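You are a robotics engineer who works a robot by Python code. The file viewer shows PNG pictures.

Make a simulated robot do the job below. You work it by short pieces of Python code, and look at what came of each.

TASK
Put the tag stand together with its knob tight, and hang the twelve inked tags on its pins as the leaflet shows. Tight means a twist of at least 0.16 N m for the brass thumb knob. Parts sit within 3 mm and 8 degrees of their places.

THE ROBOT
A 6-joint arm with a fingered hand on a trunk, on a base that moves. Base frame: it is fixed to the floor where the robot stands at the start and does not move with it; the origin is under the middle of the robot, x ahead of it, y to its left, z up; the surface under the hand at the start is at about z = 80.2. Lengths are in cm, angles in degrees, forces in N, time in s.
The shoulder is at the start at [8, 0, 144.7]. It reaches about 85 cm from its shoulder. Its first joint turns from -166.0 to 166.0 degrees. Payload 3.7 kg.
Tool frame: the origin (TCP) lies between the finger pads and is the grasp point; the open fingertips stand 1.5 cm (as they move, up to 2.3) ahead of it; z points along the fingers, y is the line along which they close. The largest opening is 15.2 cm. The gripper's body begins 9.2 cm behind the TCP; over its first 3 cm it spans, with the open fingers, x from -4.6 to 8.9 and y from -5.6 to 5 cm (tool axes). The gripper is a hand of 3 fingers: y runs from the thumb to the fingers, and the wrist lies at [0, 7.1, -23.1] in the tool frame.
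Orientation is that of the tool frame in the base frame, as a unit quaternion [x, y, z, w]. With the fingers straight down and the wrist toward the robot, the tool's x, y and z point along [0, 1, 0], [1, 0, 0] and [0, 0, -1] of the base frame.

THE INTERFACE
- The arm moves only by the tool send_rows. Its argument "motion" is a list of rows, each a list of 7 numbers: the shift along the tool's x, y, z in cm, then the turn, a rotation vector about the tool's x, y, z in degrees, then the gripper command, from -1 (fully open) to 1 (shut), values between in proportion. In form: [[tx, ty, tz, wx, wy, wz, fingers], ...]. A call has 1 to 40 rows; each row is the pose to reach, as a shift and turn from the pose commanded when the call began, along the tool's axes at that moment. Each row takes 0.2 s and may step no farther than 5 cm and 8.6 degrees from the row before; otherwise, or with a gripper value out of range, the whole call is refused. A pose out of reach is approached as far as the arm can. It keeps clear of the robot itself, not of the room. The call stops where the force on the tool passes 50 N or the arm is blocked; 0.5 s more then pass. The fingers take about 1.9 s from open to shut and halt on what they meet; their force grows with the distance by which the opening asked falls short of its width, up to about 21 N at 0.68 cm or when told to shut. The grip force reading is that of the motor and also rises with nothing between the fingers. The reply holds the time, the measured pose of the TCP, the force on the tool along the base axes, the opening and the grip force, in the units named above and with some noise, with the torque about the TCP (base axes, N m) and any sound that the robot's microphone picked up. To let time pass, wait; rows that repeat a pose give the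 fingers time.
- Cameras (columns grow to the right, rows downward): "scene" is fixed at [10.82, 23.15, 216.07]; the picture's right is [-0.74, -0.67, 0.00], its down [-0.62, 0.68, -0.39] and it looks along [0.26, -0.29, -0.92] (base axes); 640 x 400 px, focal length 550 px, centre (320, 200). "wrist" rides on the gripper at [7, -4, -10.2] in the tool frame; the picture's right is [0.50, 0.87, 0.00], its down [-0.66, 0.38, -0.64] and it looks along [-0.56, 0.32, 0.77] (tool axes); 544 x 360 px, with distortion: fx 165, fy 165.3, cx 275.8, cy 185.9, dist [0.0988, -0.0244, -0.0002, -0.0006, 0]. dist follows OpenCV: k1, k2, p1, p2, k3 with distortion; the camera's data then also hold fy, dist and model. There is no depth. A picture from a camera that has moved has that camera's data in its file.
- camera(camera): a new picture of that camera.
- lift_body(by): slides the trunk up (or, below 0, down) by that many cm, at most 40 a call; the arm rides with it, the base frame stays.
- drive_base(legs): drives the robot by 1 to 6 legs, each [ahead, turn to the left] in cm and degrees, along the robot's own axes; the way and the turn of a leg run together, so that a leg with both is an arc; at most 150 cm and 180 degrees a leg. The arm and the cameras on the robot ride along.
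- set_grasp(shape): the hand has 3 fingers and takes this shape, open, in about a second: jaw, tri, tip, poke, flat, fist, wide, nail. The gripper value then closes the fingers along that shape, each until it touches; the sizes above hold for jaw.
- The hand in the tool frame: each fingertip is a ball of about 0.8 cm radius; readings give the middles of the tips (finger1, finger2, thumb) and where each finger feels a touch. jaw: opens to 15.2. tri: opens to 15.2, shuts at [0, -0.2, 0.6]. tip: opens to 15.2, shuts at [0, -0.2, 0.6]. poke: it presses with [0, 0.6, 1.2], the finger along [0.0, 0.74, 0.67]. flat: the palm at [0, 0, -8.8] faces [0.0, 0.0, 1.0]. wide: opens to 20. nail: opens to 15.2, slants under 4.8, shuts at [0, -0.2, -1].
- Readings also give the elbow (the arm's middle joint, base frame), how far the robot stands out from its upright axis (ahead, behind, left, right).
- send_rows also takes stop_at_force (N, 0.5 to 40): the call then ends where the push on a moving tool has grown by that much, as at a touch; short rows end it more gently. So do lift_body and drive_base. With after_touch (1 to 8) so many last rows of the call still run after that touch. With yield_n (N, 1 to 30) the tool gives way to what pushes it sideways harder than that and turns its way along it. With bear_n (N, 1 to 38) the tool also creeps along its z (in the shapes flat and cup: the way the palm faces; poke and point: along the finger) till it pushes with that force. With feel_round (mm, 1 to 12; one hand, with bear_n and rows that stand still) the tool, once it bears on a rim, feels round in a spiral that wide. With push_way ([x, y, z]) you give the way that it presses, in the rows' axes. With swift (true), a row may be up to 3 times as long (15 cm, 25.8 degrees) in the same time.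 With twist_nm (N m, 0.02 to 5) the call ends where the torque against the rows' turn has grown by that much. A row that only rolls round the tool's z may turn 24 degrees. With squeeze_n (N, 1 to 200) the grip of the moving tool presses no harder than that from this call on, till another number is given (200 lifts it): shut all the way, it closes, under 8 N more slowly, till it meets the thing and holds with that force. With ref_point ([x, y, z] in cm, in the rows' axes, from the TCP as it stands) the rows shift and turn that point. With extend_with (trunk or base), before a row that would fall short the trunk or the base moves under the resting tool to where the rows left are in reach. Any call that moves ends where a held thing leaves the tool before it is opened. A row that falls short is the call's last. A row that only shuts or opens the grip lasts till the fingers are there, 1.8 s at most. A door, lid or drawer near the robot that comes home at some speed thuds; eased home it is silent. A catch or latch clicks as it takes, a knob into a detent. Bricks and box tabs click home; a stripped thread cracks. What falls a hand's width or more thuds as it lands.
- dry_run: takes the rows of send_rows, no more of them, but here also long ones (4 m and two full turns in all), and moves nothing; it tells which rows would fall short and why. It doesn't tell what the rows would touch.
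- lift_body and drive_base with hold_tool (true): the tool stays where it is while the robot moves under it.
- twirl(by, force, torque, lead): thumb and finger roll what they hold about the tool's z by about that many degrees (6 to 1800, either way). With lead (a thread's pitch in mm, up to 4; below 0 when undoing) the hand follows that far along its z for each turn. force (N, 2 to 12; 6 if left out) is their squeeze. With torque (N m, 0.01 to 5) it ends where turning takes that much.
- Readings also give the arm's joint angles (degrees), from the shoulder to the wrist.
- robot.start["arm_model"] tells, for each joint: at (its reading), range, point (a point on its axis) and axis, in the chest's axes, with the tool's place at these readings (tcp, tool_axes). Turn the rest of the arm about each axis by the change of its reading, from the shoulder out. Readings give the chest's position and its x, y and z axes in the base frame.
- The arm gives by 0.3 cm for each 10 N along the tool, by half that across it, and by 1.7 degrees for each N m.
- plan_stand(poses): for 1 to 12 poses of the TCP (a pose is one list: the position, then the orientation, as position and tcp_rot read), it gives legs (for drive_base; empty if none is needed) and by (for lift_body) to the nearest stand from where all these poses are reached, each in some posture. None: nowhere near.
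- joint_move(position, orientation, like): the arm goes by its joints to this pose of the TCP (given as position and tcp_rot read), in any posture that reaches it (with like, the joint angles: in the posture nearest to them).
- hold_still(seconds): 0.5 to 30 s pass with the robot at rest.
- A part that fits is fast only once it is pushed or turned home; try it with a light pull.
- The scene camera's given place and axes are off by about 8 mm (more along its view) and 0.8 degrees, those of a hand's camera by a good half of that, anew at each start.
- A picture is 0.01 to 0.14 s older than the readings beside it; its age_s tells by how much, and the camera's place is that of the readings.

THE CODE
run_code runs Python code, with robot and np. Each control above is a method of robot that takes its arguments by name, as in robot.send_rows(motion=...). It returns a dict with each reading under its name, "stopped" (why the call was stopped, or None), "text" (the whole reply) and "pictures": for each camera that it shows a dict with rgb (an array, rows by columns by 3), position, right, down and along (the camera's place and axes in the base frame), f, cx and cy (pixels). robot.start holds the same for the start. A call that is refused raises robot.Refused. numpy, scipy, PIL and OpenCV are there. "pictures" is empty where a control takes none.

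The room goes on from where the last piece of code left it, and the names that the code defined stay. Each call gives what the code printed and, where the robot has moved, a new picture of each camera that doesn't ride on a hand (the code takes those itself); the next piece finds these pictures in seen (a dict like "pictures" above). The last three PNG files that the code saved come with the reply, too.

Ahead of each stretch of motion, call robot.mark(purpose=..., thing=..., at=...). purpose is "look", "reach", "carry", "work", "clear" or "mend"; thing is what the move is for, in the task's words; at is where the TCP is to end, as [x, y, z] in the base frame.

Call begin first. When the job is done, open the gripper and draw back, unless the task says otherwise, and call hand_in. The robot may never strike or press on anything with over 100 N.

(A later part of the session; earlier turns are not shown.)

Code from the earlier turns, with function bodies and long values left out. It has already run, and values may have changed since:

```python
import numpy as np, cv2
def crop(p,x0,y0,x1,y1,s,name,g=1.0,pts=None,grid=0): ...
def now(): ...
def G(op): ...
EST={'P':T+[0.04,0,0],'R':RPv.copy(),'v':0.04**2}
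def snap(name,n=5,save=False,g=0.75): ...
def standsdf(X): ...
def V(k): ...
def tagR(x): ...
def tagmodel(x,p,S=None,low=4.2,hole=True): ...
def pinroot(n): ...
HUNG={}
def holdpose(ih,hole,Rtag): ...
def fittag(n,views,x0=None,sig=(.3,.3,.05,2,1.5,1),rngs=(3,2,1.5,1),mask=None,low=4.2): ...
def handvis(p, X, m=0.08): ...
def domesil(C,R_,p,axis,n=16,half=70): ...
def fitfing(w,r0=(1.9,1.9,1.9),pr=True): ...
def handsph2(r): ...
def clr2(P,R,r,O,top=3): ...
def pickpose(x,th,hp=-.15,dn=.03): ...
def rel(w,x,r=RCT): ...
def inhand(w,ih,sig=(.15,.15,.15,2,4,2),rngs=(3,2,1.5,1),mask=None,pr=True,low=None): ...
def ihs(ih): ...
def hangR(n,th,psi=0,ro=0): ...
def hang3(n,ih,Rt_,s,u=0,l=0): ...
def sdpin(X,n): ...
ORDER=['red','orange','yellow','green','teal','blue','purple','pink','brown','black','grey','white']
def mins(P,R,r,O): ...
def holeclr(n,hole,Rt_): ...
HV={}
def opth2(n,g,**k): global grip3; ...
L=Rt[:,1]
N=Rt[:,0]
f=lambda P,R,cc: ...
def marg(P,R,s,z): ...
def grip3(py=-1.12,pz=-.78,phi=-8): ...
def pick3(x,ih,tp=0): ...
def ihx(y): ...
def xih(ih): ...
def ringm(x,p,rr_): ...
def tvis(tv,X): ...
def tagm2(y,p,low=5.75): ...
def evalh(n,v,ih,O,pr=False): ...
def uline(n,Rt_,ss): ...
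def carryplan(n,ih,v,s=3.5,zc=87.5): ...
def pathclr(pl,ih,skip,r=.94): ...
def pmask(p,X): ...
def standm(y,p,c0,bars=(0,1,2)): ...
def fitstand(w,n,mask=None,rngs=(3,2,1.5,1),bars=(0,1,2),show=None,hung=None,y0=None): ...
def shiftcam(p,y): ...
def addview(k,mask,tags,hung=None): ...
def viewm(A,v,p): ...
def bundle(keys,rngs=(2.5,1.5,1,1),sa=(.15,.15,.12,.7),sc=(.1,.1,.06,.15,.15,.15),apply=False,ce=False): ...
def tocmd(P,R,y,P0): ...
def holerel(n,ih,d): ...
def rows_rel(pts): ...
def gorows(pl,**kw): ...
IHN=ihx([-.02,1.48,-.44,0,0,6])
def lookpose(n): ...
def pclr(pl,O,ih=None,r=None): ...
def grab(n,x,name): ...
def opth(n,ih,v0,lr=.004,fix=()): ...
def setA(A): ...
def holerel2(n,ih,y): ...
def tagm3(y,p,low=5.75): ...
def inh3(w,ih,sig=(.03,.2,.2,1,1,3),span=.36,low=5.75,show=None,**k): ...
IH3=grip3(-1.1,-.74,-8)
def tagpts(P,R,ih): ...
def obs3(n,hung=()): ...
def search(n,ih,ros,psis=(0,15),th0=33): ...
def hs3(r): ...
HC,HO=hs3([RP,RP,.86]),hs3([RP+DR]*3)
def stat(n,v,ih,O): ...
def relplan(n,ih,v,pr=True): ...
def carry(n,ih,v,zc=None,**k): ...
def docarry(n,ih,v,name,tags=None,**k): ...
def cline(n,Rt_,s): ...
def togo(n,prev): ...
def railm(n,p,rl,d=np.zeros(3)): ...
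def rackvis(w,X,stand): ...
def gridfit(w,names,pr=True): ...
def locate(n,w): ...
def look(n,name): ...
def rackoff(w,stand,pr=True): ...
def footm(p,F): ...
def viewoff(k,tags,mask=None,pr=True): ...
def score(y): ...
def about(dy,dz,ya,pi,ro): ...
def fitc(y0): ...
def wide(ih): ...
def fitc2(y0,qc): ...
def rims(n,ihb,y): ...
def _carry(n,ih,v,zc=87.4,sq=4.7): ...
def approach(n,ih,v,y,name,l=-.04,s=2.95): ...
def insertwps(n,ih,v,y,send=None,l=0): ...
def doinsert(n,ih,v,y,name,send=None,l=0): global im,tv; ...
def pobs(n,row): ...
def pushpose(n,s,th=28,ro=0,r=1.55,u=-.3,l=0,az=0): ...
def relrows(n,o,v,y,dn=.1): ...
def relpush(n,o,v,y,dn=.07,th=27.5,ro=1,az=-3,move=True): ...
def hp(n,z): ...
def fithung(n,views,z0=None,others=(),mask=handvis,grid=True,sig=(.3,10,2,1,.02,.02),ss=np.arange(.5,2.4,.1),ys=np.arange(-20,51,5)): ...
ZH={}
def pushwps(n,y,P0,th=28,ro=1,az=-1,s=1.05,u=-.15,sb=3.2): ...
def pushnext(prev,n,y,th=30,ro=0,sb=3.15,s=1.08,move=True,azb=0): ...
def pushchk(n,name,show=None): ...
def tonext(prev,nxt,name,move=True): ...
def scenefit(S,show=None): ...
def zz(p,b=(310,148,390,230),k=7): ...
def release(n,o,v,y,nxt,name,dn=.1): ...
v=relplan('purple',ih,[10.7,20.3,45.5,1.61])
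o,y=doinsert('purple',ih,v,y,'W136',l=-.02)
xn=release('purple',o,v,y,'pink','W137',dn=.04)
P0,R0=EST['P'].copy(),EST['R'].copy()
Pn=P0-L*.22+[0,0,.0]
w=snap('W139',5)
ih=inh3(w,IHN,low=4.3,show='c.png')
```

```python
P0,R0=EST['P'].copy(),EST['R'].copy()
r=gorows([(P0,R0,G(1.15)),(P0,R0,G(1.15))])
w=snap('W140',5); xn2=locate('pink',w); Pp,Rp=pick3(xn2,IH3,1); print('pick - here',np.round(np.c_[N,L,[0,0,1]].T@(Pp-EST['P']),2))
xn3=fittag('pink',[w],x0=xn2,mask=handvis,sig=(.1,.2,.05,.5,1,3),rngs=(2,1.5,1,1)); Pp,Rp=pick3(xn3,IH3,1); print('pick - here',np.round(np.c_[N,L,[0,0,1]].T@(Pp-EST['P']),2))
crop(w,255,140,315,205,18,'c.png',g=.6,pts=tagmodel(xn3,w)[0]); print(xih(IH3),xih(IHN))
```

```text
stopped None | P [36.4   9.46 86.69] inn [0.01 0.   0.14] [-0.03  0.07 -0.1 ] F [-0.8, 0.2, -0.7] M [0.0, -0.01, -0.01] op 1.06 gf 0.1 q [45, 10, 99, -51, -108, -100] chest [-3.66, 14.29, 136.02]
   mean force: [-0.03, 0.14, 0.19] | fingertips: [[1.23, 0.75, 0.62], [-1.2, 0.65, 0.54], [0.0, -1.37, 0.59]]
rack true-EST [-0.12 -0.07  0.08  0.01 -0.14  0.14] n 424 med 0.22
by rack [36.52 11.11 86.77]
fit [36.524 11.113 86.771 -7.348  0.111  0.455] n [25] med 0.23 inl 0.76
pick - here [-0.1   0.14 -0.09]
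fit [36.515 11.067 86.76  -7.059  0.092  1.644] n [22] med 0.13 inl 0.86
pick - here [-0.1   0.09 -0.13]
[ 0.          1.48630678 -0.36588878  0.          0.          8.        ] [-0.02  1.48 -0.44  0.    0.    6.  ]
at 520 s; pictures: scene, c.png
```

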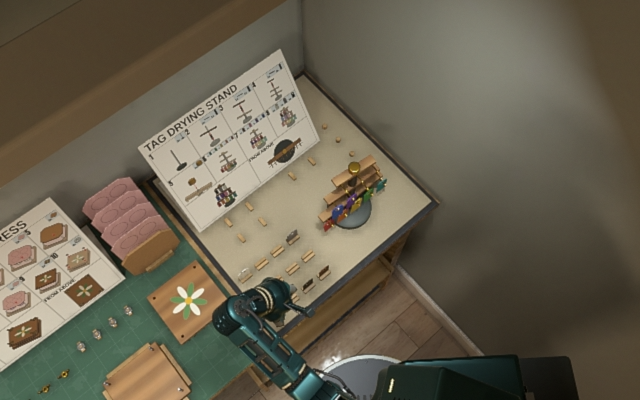

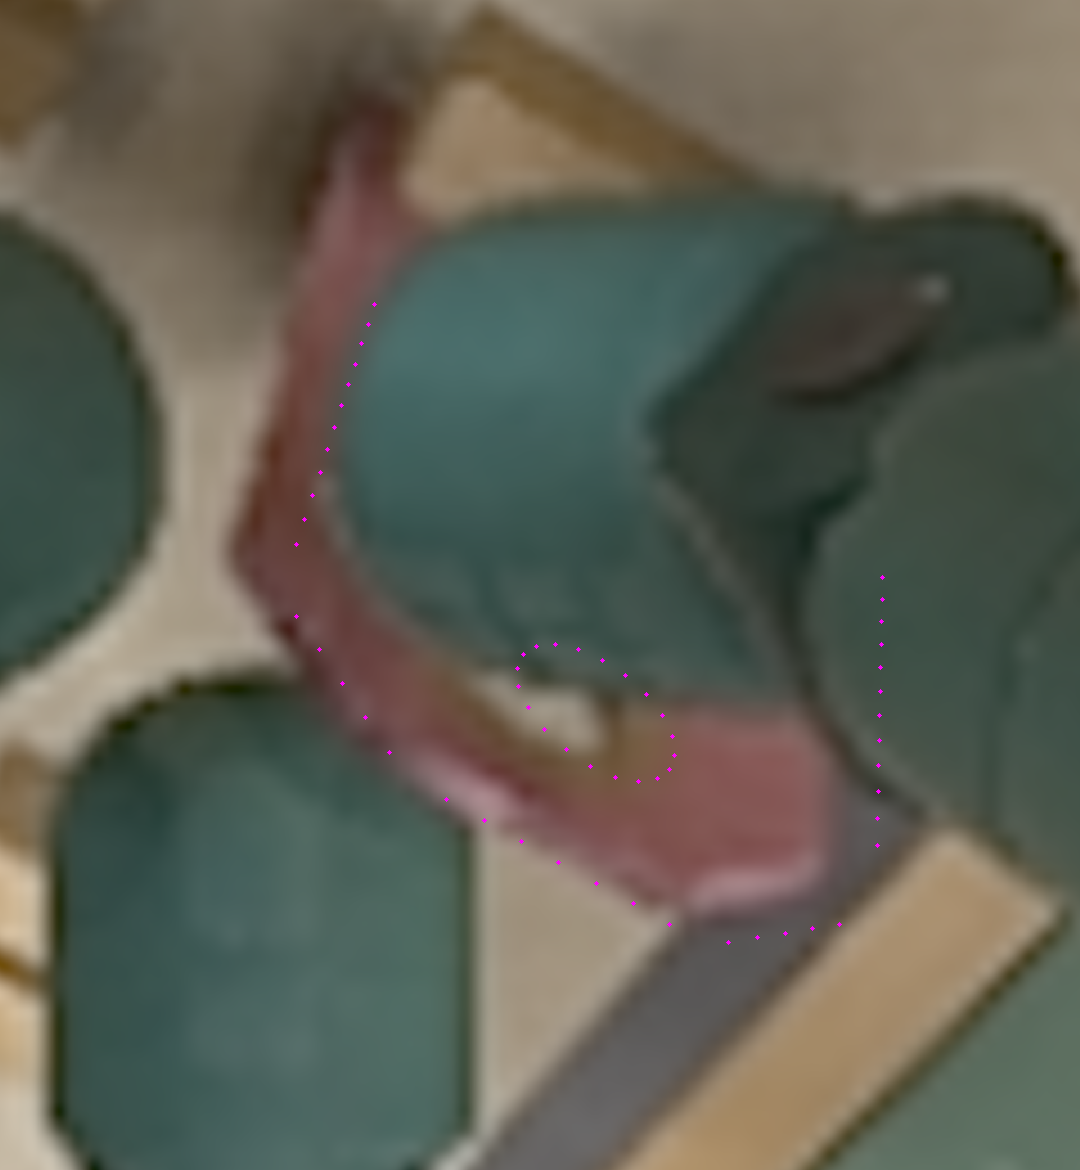

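```python
x0=xn2.copy(); x0[:3]-=L*.38; x0[3:]=[-7.6,0,0]
xn3=fittag('pink',[w],x0=x0,mask=handvis,sig=(.1,.2,.02,.5,1,1),rngs=(1.5,1,1)); Pp,Rp=pick3(np.r_[xn3[:3],-7.66,0,0],IH3,1); print('pick - here',np.round(np.c_[N,L,[0,0,1]].T@(Pp-EST['P']),2), np.round(np.c_[N,L,[0,0,1]].T@(xn3[:3]-xn2[:3]),2))
crop(w,255,140,315,205,18,'c.png',g=.6,pts=tagmodel(xn3,w)[0])
print(np.round(EST['R'].T@(xn3[:3]+tagR(xn3)@[0,0,-1.03]-EST['P']),2))
```

```text
fit [36.47  10.816 86.774 -7.808 -0.596 -1.119] n [30] med 0.14 inl 0.87
pick - here [-0.13 -0.17 -0.07] [-0.01 -0.3   0.  ]
[0.13 1.45 0.75]
at 520 s; pictures: c.png
```

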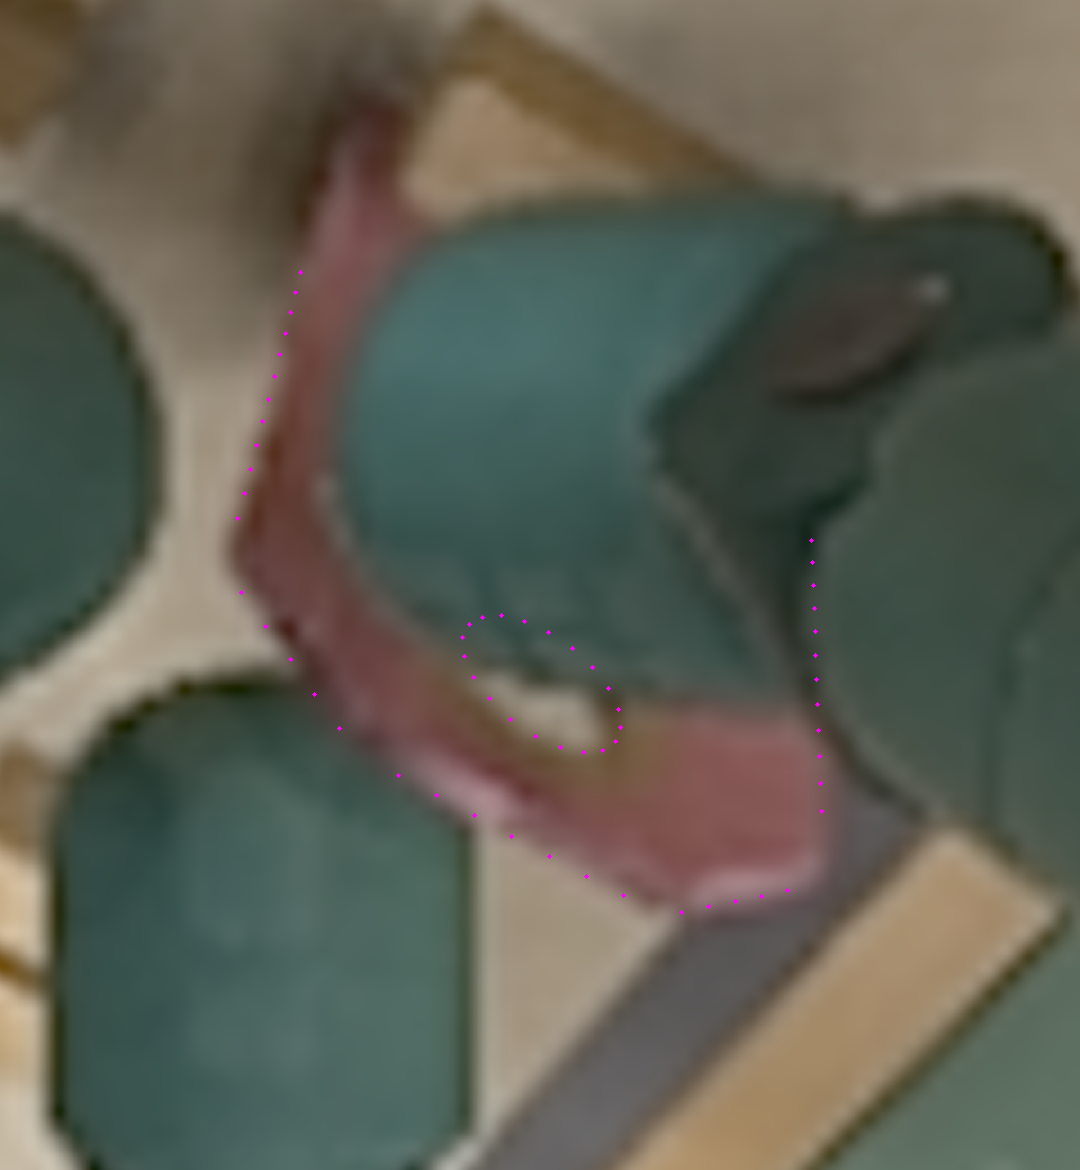

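```python
R0=EST['R'].copy(); Pn=EST['P']-N*.12-L*.24+[0,0,-.1]
robot.mark(purpose='mend',thing='pink tag',at=[float(t) for t in Pn])
r=gorows([(Pn,R0,G(1.15)),(Pn,R0,G(1.15)),(Pn,R0,G(.7)),(Pn,R0,G(.4)),(Pn,R0,G(.4)),(Pn,R0,G(.4))],squeeze_n=3.0)
w=snap('W141',5); ih=inh3(w,IHN,low=4.3,show='c.png')
```

```text
stopped None | P [36.27  9.24 86.6 ] inn [0.05 0.01 0.03] [ 0.01  0.04 -0.1 ] F [0.4, 0.1, -0.1] M [0.0, -0.04, -0.02] op 0.4 gf 0.1 q [45, 10, 100, -51, -108, -100] chest [-3.66, 14.29, 136.02]
   mean force: [0.05, 0.13, -0.09] | fingertips: [[0.95, 0.48, 0.59], [-0.91, 0.49, 0.63], [-0.01, -1.04, 0.54]]
grid [-0.08  0.04] score 4.46
fit [-0.022  1.386 -0.387  0.341 -0.211  7.342] n [49] med 0.28 inl 0.73
pinch on tag [-0.03 -1.04 -0.76] margin 0.37 hole [-0.02  1.52  0.63]
at 522 s; pictures: scene, c.png
```

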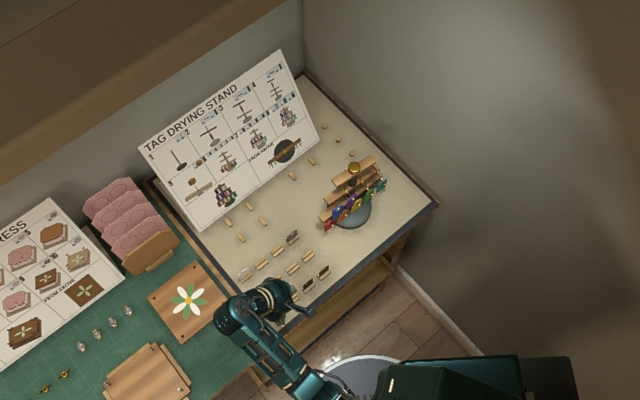

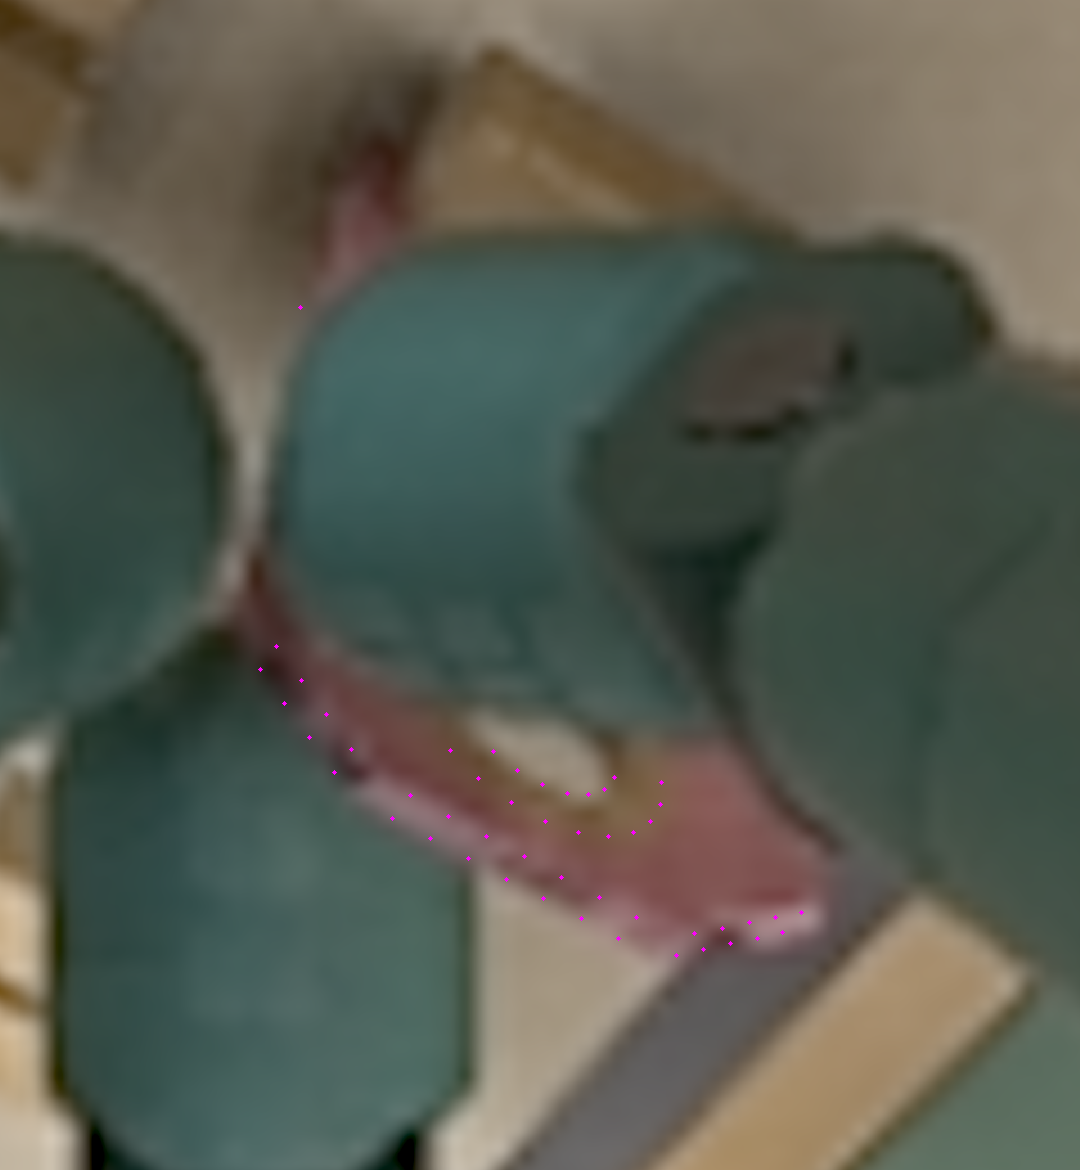

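```python
R0=EST['R'].copy(); Pn=EST['P']-L*.11+[0,0,-.04]
r=gorows([(Pn,R0,G(.4)),(Pn,R0,G(.4)),(Pn,R0,G(.04)),(Pn,R0,G(.04)),(Pn,R0,G(.04))],squeeze_n=1.7)
w=snap('W142',5); ih=inh3(w,IHN,low=4.3,show='c.png')
SG=search('pink',ih,(-5,25,32,38,45,52),(5,22),22)
```

```text
stopped None | P [36.25  9.11 86.58] inn [-0.   -0.09  0.06] [ 0.01 -0.01 -0.01] F [-1.3, -0.4, -0.3] M [-0.01, -0.03, -0.03] op 0.04 gf 1.7 q [46, 10, 100, -51, -108, -100] chest [-3.65, 14.28, 136.02]
   mean force: [-0.17, 0.04, 0.17] | fingertips: [[0.77, 0.46, 0.64], [-0.78, 0.44, 0.59], [-0.01, -0.71, 0.65]] | touch: [[0.01, 0.36, 0.68], [-0.14, 0.39, 0.59], [-0.05, -0.03, 0.5]]
grid [ 0.08 -0.04] score 4.89
fit [-0.015  1.604 -0.501  0.892  0.246  4.936] n [55] med 0.28 inl 0.8
pinch on tag [-0.03 -1.24 -0.9 ] margin 0.33 hole [-0.01  1.69  0.52]
pink [ 53.77 -16.24  -5.     1.47] tilt 55 [('hole', 0.02), ('own', 0.04), ('head', 0.06), ('T_stand', 0.07), ('p_grey', 0.46)] [[99, 15, 98, -22, -54, -92]]
pink [46.41 20.88 25.    1.42] tilt 50 [('hole', 0.06), ('p_grey', 0.12), ('head', 0.13), ('own', 0.17), ('T_stand', 0.21)] [[100, 12, 98, -18, -36, -113]]
pink [33.36 26.53 32.    1.43] tilt 42 [('hole', 0.11), ('head', 0.17), ('stand', 0.18), ('own', 0.19), ('T_stand', 0.27)] [[96, 13, 99, -29, -37, -118]]
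pink [33.01 26.24 38.    1.46] tilt 41 [('hole', 0.11), ('head', 0.14), ('own', 0.14), ('stand', 0.16), ('T_stand', 0.17)] [[93, 11, 98, -45, -34, -103]]
pink [28.69 32.36 45.    1.47] tilt 42 [('T_stand', 0.08), ('hole', 0.11), ('head', 0.13), ('stand', 0.13), ('own', 0.19)] [[92, 9, 97, -55, -27, -98]]
pink [31.51 25.36 52.    1.56] tilt 40 [('head', 0.05), ('own', 0.06), ('T_stand', 0.09), ('stand', 0.1), ('hole', 0.12)] [[86, 9, 91, -86, -39, -67]]
at 523 s; pictures: scene, c.png
```

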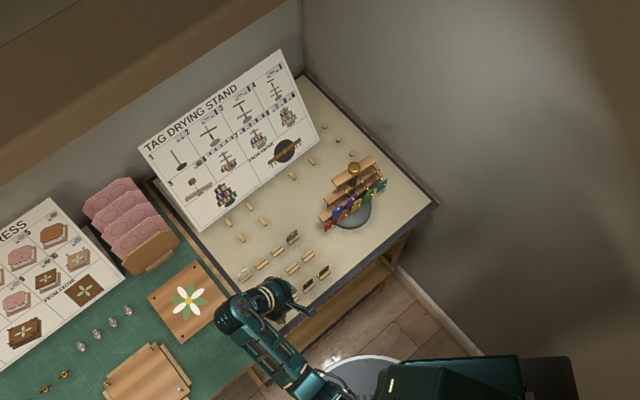

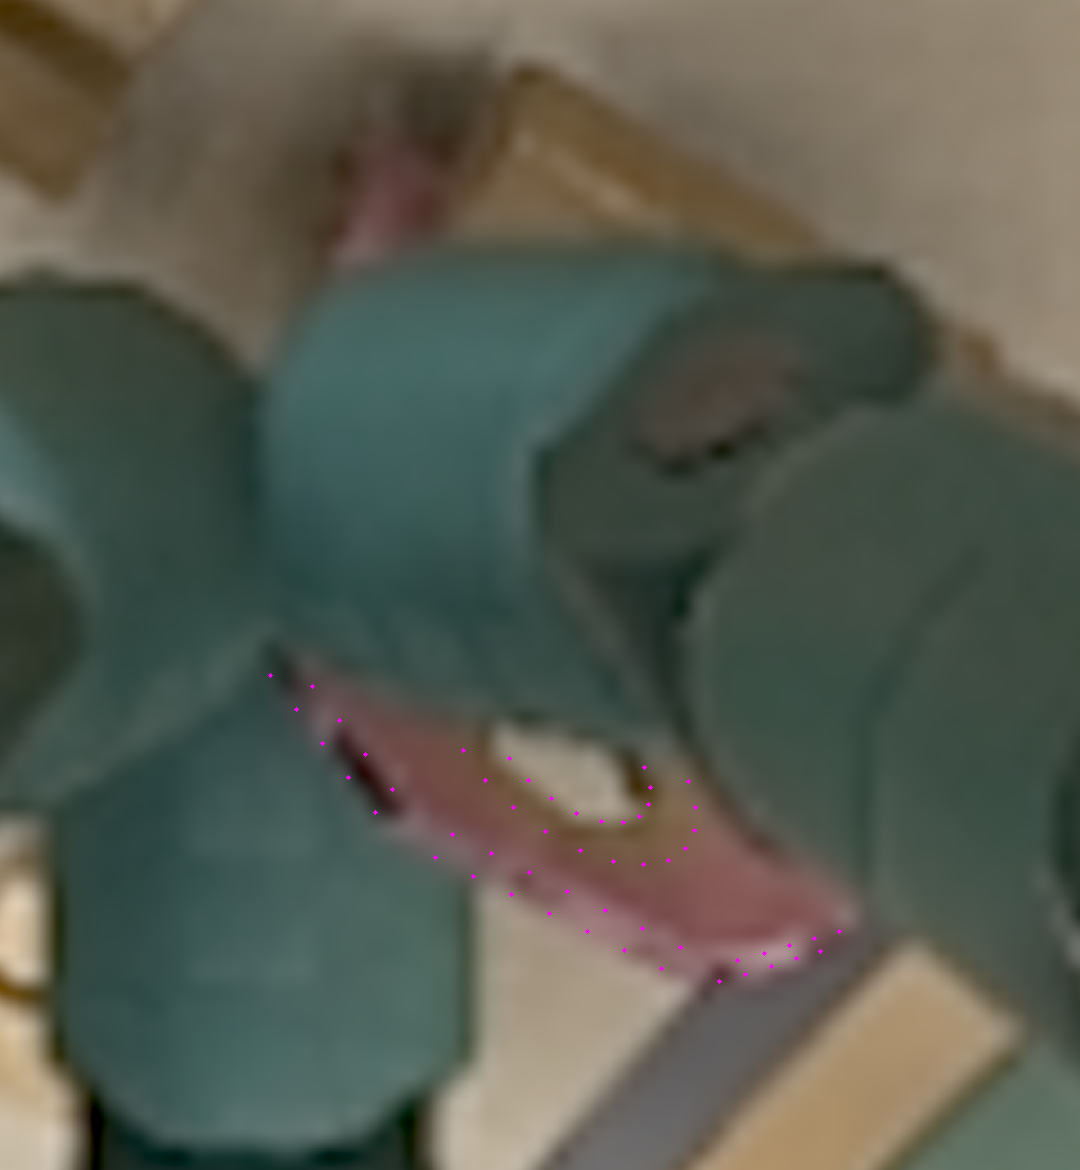

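```python
O=obs3('pink',ORDER[:7]); O.pop('wall')
def full(n,vv_,O):
    m,t=stat(n,vv_,ih,O); Rt_=hangR(n,*vv_[:3]); tt=np.radians(t); k=.44*np.sin(tt); m1=cline(n,Rt_,1.95+k+.05)[1]; m2=cline(n,Rt_,1.95-k-.03)[1]; m3=cline(n,Rt_,1.95)[1]
    P,R=hang3(n,ih,Rt_,vv_[3],.04); X=HC[:,:3]@R.T+P; d=standsdf(X)-HC[:,3]; i=d.argmin(); a,Rb=pinroot(n)
    print(np.round(vv_,2).tolist(),'tilt %.0f rim %.2f %.2f %.2f'%(t,m1,m3,m2),[(k,round(float(x),2)) for k,x in sorted(m.items(),key=lambda a:a[1])[:6]],'at',np.round(Rb.T@(X[i]-a),1))
for vv_ in([33.4,26.5,32,1.43],[30,24,32,1.5],[28,26,32,1.5],[26,30,32,1.5],[32,20,30,1.5],[34,16,30,1.52],[30,22,27,1.5],[27,26,27,1.5],[24,28,28,1.52],[30,24,36,1.52]): full('pink',vv_,O)
```

```text
[33.4, 26.5, 32.0, 1.43] tilt 42 rim 0.15 0.13 0.07 [('hole', 0.11), ('head', 0.17), ('stand', 0.18), ('own', 0.19), ('T_stand', 0.28), ('p_grey', 0.46)] at [-1.1  1.7  3.3]
[30.0, 24.0, 32.0, 1.5] tilt 38 rim 0.15 0.15 0.10 [('stand', -0.01), ('head', 0.12), ('hole', 0.13), ('own', 0.19), ('T_stand', 0.36), ('p_grey', 0.52)] at [-0.9  1.8  3.3]
[28.0, 26.0, 32.0, 1.5] tilt 37 rim 0.15 0.15 0.10 [('stand', -0.05), ('head', 0.12), ('hole', 0.14), ('own', 0.22), ('T_stand', 0.36), ('p_grey', 0.56)] at [-0.9  1.9  3.2]
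[26.0, 30.0, 32.0, 1.5] tilt 39 rim 0.15 0.14 0.09 [('stand', -0.03), ('head', 0.11), ('hole', 0.13), ('p_white', 0.27), ('own', 0.29), ('T_stand', 0.29)] at [-0.8  1.6  2.8]
[32.0, 20.0, 30.0, 1.5] tilt 37 rim 0.15 0.15 0.10 [('stand', -0.0), ('head', 0.12), ('own', 0.13), ('hole', 0.14), ('p_grey', 0.27), ('T_stand', 0.46)] at [-1.   2.   3.7]
[34.0, 16.0, 30.0, 1.52] tilt 37 rim 0.15 0.15 0.10 [('stand', 0.01), ('own', 0.08), ('head', 0.1), ('hole', 0.14), ('p_grey', 0.26), ('T_stand', 0.54)] at [-1.   1.9  3.8]
[30.0, 22.0, 27.0, 1.5] tilt 37 rim 0.16 0.15 0.11 [('stand', -0.05), ('p_grey', -0.03), ('head', 0.13), ('hole', 0.14), ('own', 0.2), ('T_stand', 0.47)] at [-0.9  1.9  3.7]
[27.0, 26.0, 27.0, 1.5] tilt 37 rim 0.16 0.15 0.10 [('stand', -0.11), ('p_grey', 0.03), ('head', 0.13), ('hole', 0.14), ('own', 0.27), ('T_stand', 0.39)] at [-0.8  1.7  3.3]
[24.0, 28.0, 28.0, 1.52] tilt 36 rim 0.16 0.16 0.11 [('stand', -0.19), ('head', 0.11), ('hole', 0.14), ('p_white', 0.22), ('p_grey', 0.22), ('own', 0.25)] at [-0.8  1.8  3.2]
[30.0, 24.0, 36.0, 1.52] tilt 38 rim 0.15 0.15 0.10 [('stand', 0.01), ('head', 0.1), ('hole', 0.13), ('own', 0.16), ('T_stand', 0.31), ('p_white', 0.78)] at [-1.   1.9  3.2]
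at 523 s; pictures: none, as the robot has not moved
```

```python
full('pink',[32,25,33,1.5],O)
v=relplan('pink',ih,[32,25,33,1.5]); HV['pink']=v
ih2,y=docarry('pink',ih,v,'W143')
```

```text
[32.0, 25.0, 33.0, 1.5] tilt 40 rim 0.15 0.14 0.09 [('head', 0.11), ('hole', 0.12), ('stand', 0.13), ('own', 0.19), ('T_stand', 0.3), ('p_grey', 0.61)] at [-1.1  1.8  3.3]
d1 [-0.32 -0.22  0.25] d2 [-0.12  0.19  0.72] ['stand 0.23', 'stand 0.26', 'p_grey 0.26', 'p_grey 0.45'] [0.49 0.49 0.3  0.53]
hand 3.00:rails/f1 3.68:rails/f1 5.07:rails/f1 6.40:black/thumb 7.24:black/thumb 6.98:black/thumb 6.65:black/f1 7.22:black/f1 7.71:brown/f1 6.42:blue/thumb 4.84:pins/f2 3.99:pins/f2 3.91:purple/f2 3.82:pins/f2 3.34:pins/f2 2.76:pins/f2 1.94:pins/f2 1.38:pins/f2 1.18:pins/f2
tag -0.60:rails -0.41:rails 0.98:rails 2.96:rails 4.94:rails 4.15:black 2.86:black 3.10:black 3.99:brown 4.87:pins 4.01:blue 3.01:purple 2.84:purple 3.19:purple 3.26:pins 3.02:pins 2.37:pins 1.85:pins 1.67:pins
ik ok True q5 [-107, -110, -112, -101, -82, -63, -50, -39, -37, -38] q3 [99, 103, 113, 120, 123, 122, 116, 109, 105, 104]
stopped None | P [ 34.76 -24.5   98.37] inn [0.1  0.16 0.11] [-0.1  -0.03  0.36] F [0.7, -0.2, 0.8] M [0.01, -0.03, -0.03] op 0.02 gf 1.5 q [97, 9, 105, -29, -38, -120] chest [-3.66, 14.27, 136.02]
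   fingertips: [[0.77, 0.46, 0.64], [-0.78, 0.44, 0.59], [0.02, -0.68, 0.47]] | touch: [[0.12, 0.45, 0.61], [-0.1, 0.41, 0.66], [-0.03, 0.02, 0.54]]
grid [-0.04  0.08] score 7.93
fit [-0.014  1.646 -0.434  1.158  0.917  3.466] n [57] med 0.17 inl 0.82
pinch on tag [-0.02 -1.25 -0.86] margin 0.29 hole [0.   1.71 0.59]
W143 true-EST [-0.   -0.04 -0.02 -0.03 -0.12 -0.04] n 479 med 0.21 sd [0.02 0.01 0.01]
hole s,left,up [4.6  0.1  0.07]
at 527 s; pictures: scene, W143.png, c.png
```

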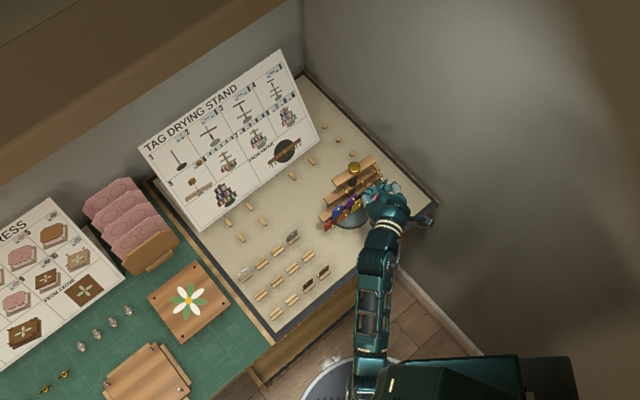

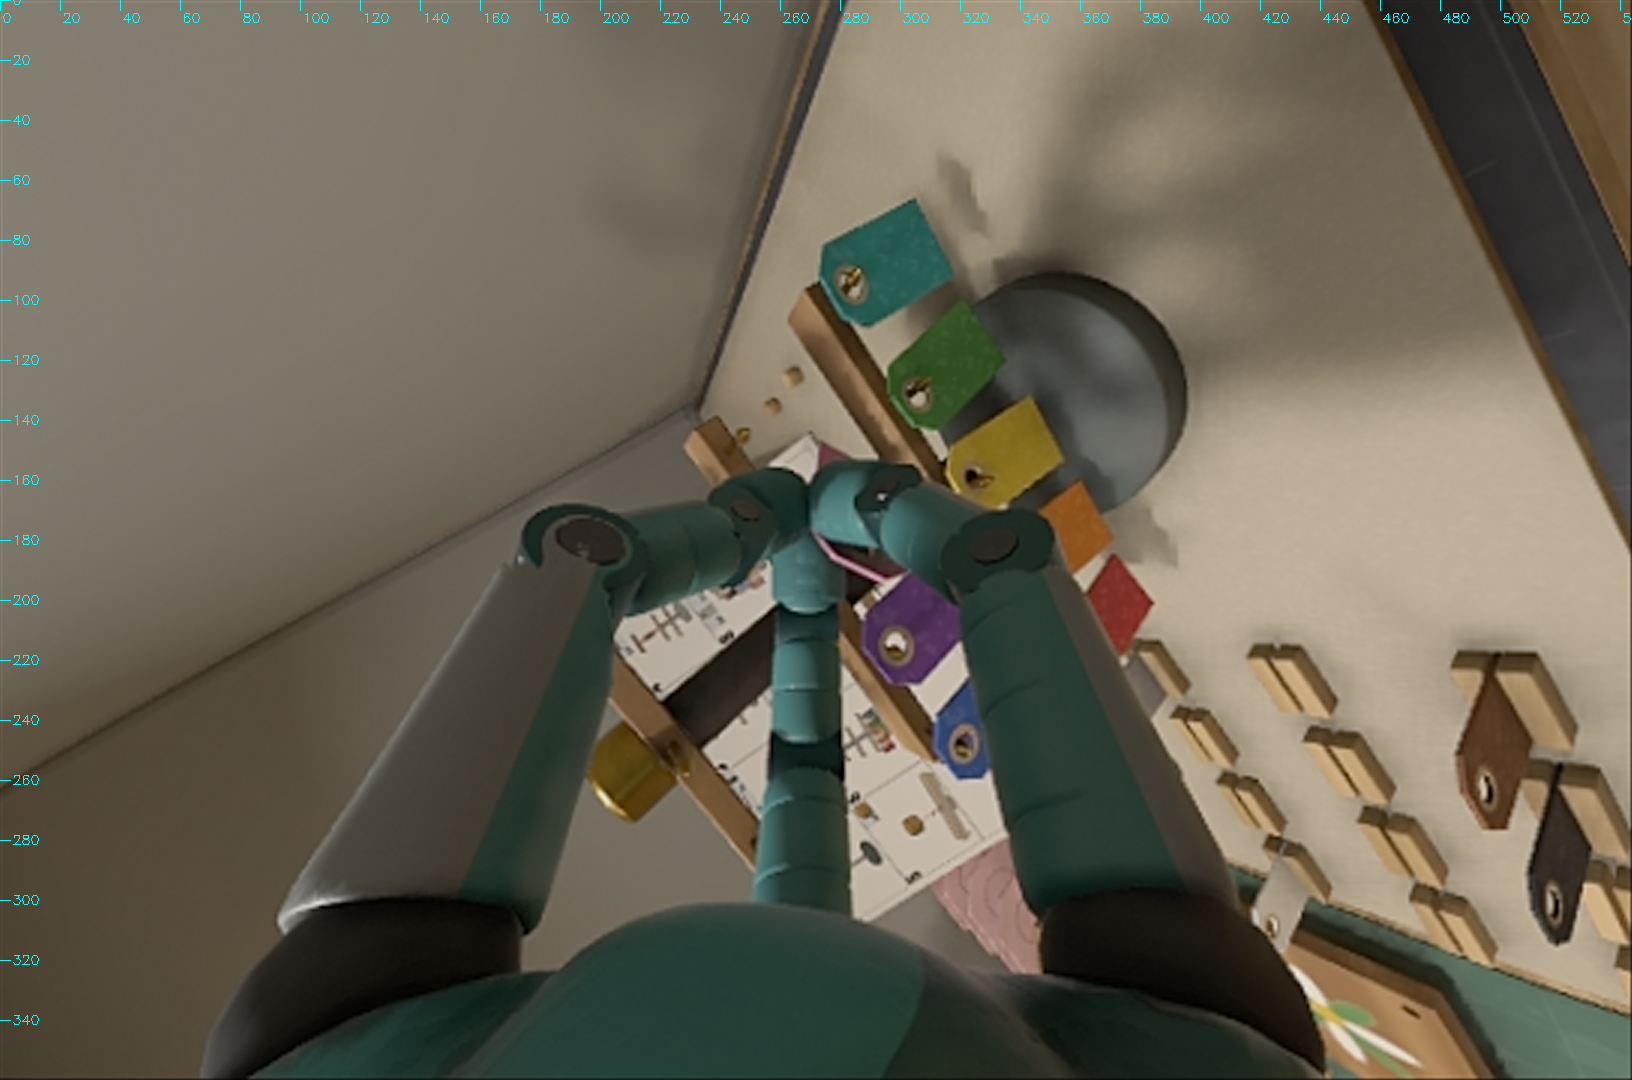

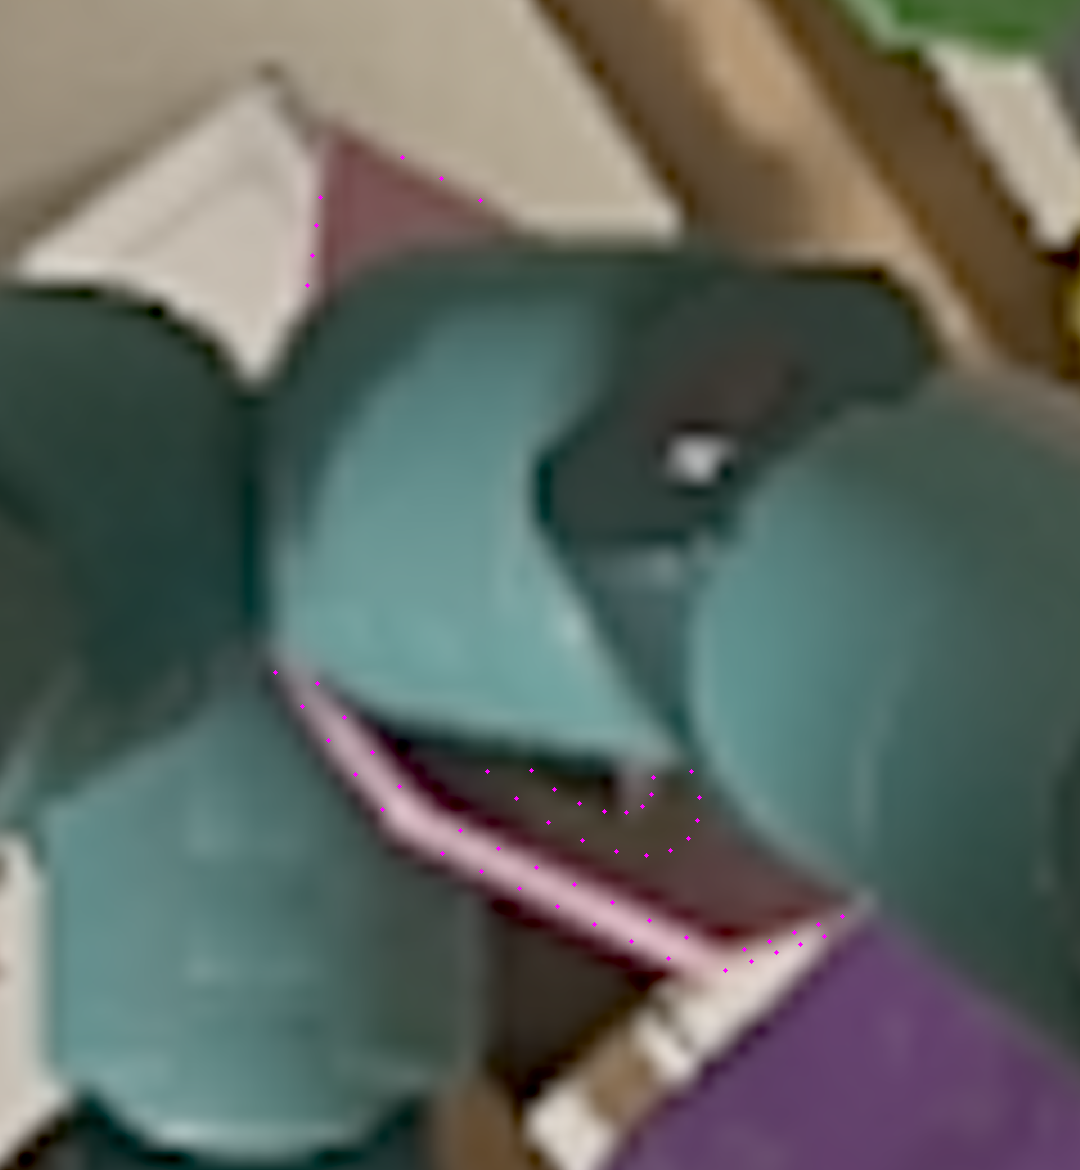

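```python
p=shiftcam(V('W143'),y)
for m in ORDER[:7]:
    print(m,end=' '); ZH[m]=fithung(m,[p],z0=[1.1,0,0,0,0,0] if m in ORDER[:5] else [1.7,0 if m=='blue' else 15,0,0,0,0],others=[HUNG[k] for k in ORDER[:7] if k!=m],sig=(.3,10,3,5,.15,.1),mask=pmask)
ih=ihx(xih(ih)*.35+xih(ih2)*.65); holerel2('pink',ih,y)
ih2,y=approach('pink',ih,v,y,'W144',s=3.0)
```

```text
red fit [ 0.971  1.647  0.046 -3.373  0.023  0.004] n [12] med 0.04 inl 1.0
orange fit [ 1.168 -2.283  1.     1.37   0.097 -0.012] n [15] med 0.11 inl 1.0
yellow fit [ 1.292 -0.443  1.146  4.649 -0.172  0.019] n [44] med 0.13 inl 0.91
green fit [ 1.186  1.195  0.687 -5.463  0.245 -0.038] n [71] med 0.16 inl 0.83
teal fit [ 1.23  -5.85   0.754  1.7   -0.118 -0.138] n [70] med 0.12 inl 0.89
blue fit [1.635 1.397 3.068 5.573 0.007 0.002] n [41] med 0.39 inl 0.59
purple fit [ 1.709  7.372 -2.477 -1.189  0.075  0.016] n [46] med 0.2 inl 0.87
hole s,left,up [4.61 0.11 0.09]
stopped None | P [ 36.31 -25.06  98.12] inn [ 0.01 -0.02 -0.08] [-0.2   0.12 -0.33] F [-0.7, 0.2, -0.2] M [-0.01, 0.01, 0.0] op 0.07 gf 2.0 q [96, 11, 102, -31, -38, -118] chest [-3.65, 14.28, 136.02]
   fingertips: [[0.77, 0.46, 0.64], [-0.78, 0.44, 0.59], [0.02, -0.68, 0.47]] | touch: [[0.2, 0.47, 0.6], [-0.1, 0.44, 0.63], [0.04, -0.03, 0.4]]
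grid [0. 0.] score 7.7
fit [-0.007  1.646 -0.499  0.572  0.848  3.301] n [56] med 0.14 inl 0.86
pinch on tag [-0.   -1.25 -0.93] margin 0.34 hole [0.01 1.71 0.53]
W144 true-EST [-0.07 -0.05 -0.01 -0.17 -0.11 -0.18] n 443 med 0.22 sd [0.02 0.01 0.01]
hole s,left,up [ 3.09 -0.14 -0.13]
want [-0.07 -0.1 ]
at 529 s; pictures: scene, c.png
```

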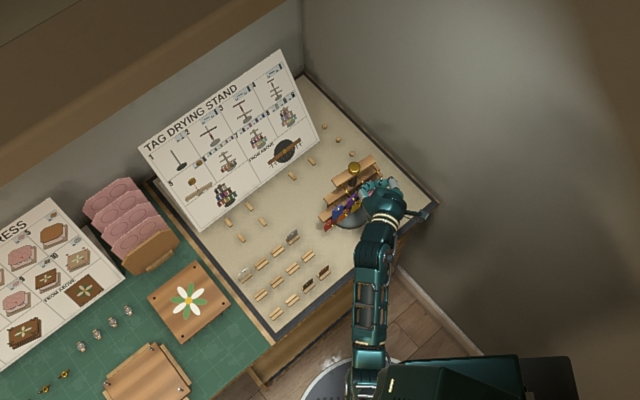

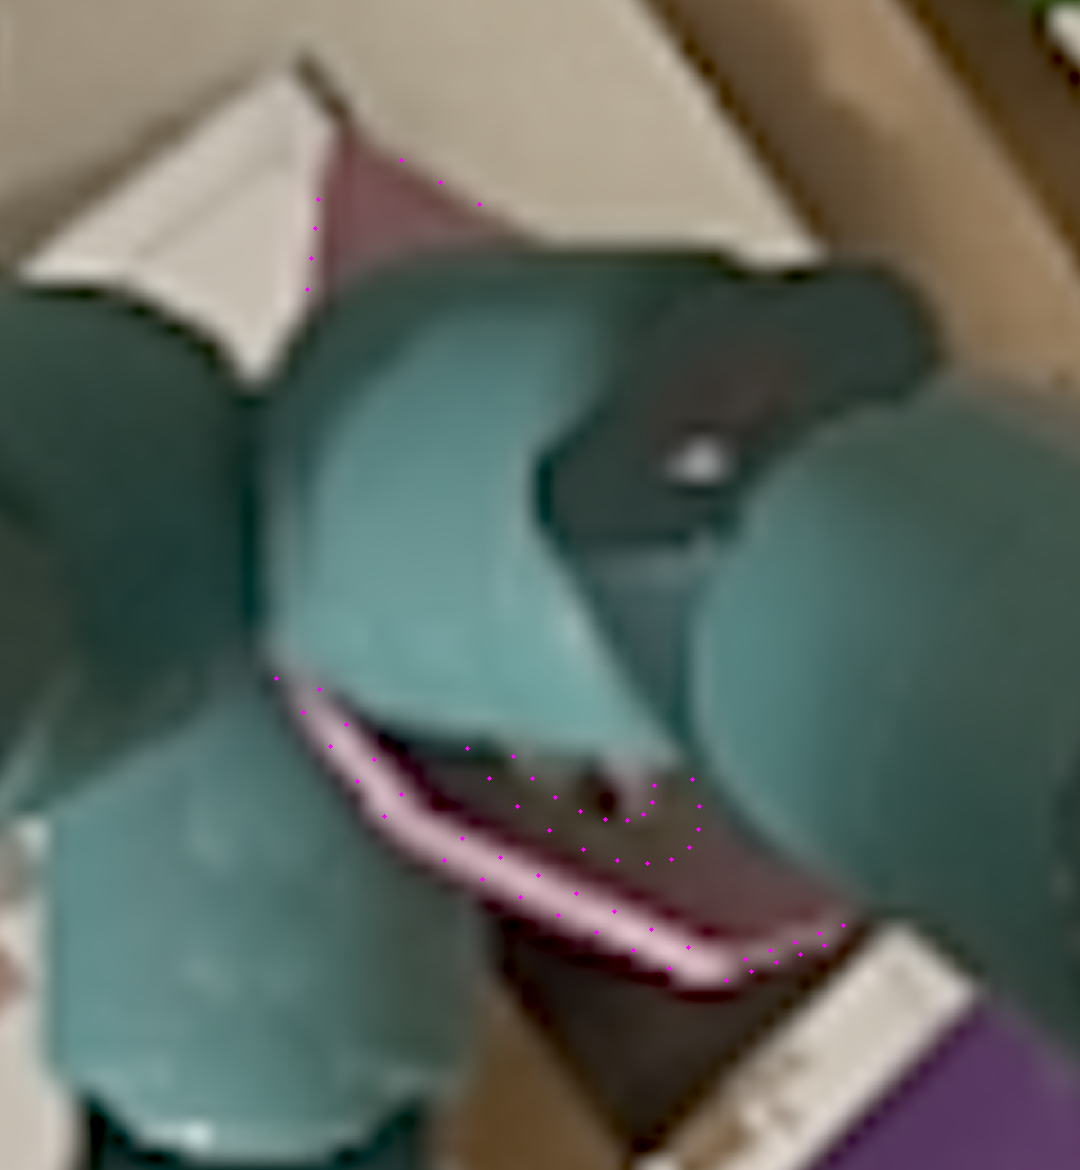

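```python
ih=ihx(xih(ih)*.4+xih(ih2)*.6)
o,y=doinsert('pink',ih,v,y,'W145')
```

```text
[[2.7, -0.07, -0.1], [2.23, -0.07, -0.1], [1.72, 0.03, 0.06], [1.5, 0.03, 0.06]] 0.15 0.09
stopped None | P [ 37.89 -25.27  98.29] inn [-0.04 -0.14 -0.03] [ 0.31  0.04 -0.04] F [0.0, 0.2, 0.7] M [0.0, 0.03, -0.04] op 0.07 gf 1.4 q [95, 13, 100, -30, -39, -118] chest [-3.66, 14.28, 136.02]
   fingertips: [[0.77, 0.46, 0.64], [-0.78, 0.44, 0.59], [0.02, -0.68, 0.47]] | touch: [[0.1, 0.39, 0.52], [-0.14, 0.38, 0.61], [0.03, 0.02, 0.42]]
grid [0. 0.] score 8.01
fit [-0.003  1.633 -0.492 -0.06   0.465  3.169] n [58] med 0.16 inl 0.81
pinch on tag [ 0.01 -1.24 -0.93] margin 0.35 hole [0.   1.69 0.54]
W145 true-EST [-0.03 -0.02  0.02  0.09 -0.08  0.02] n 418 med 0.23 sd [0.02 0.01 0.01]
hole s,left,up [1.48 0.02 0.1 ]
tilt 40 clear 0.05 at s,l,u [ 1.14 -0.09 -0.17] rim s 1.14..1.82 nearest rim l,u [0.13 0.37] normal [0.77 0.35 0.54]
hole s,left,up [1.48 0.03 0.09]
at 531 s; pictures: scene, W145.png, c.png
```

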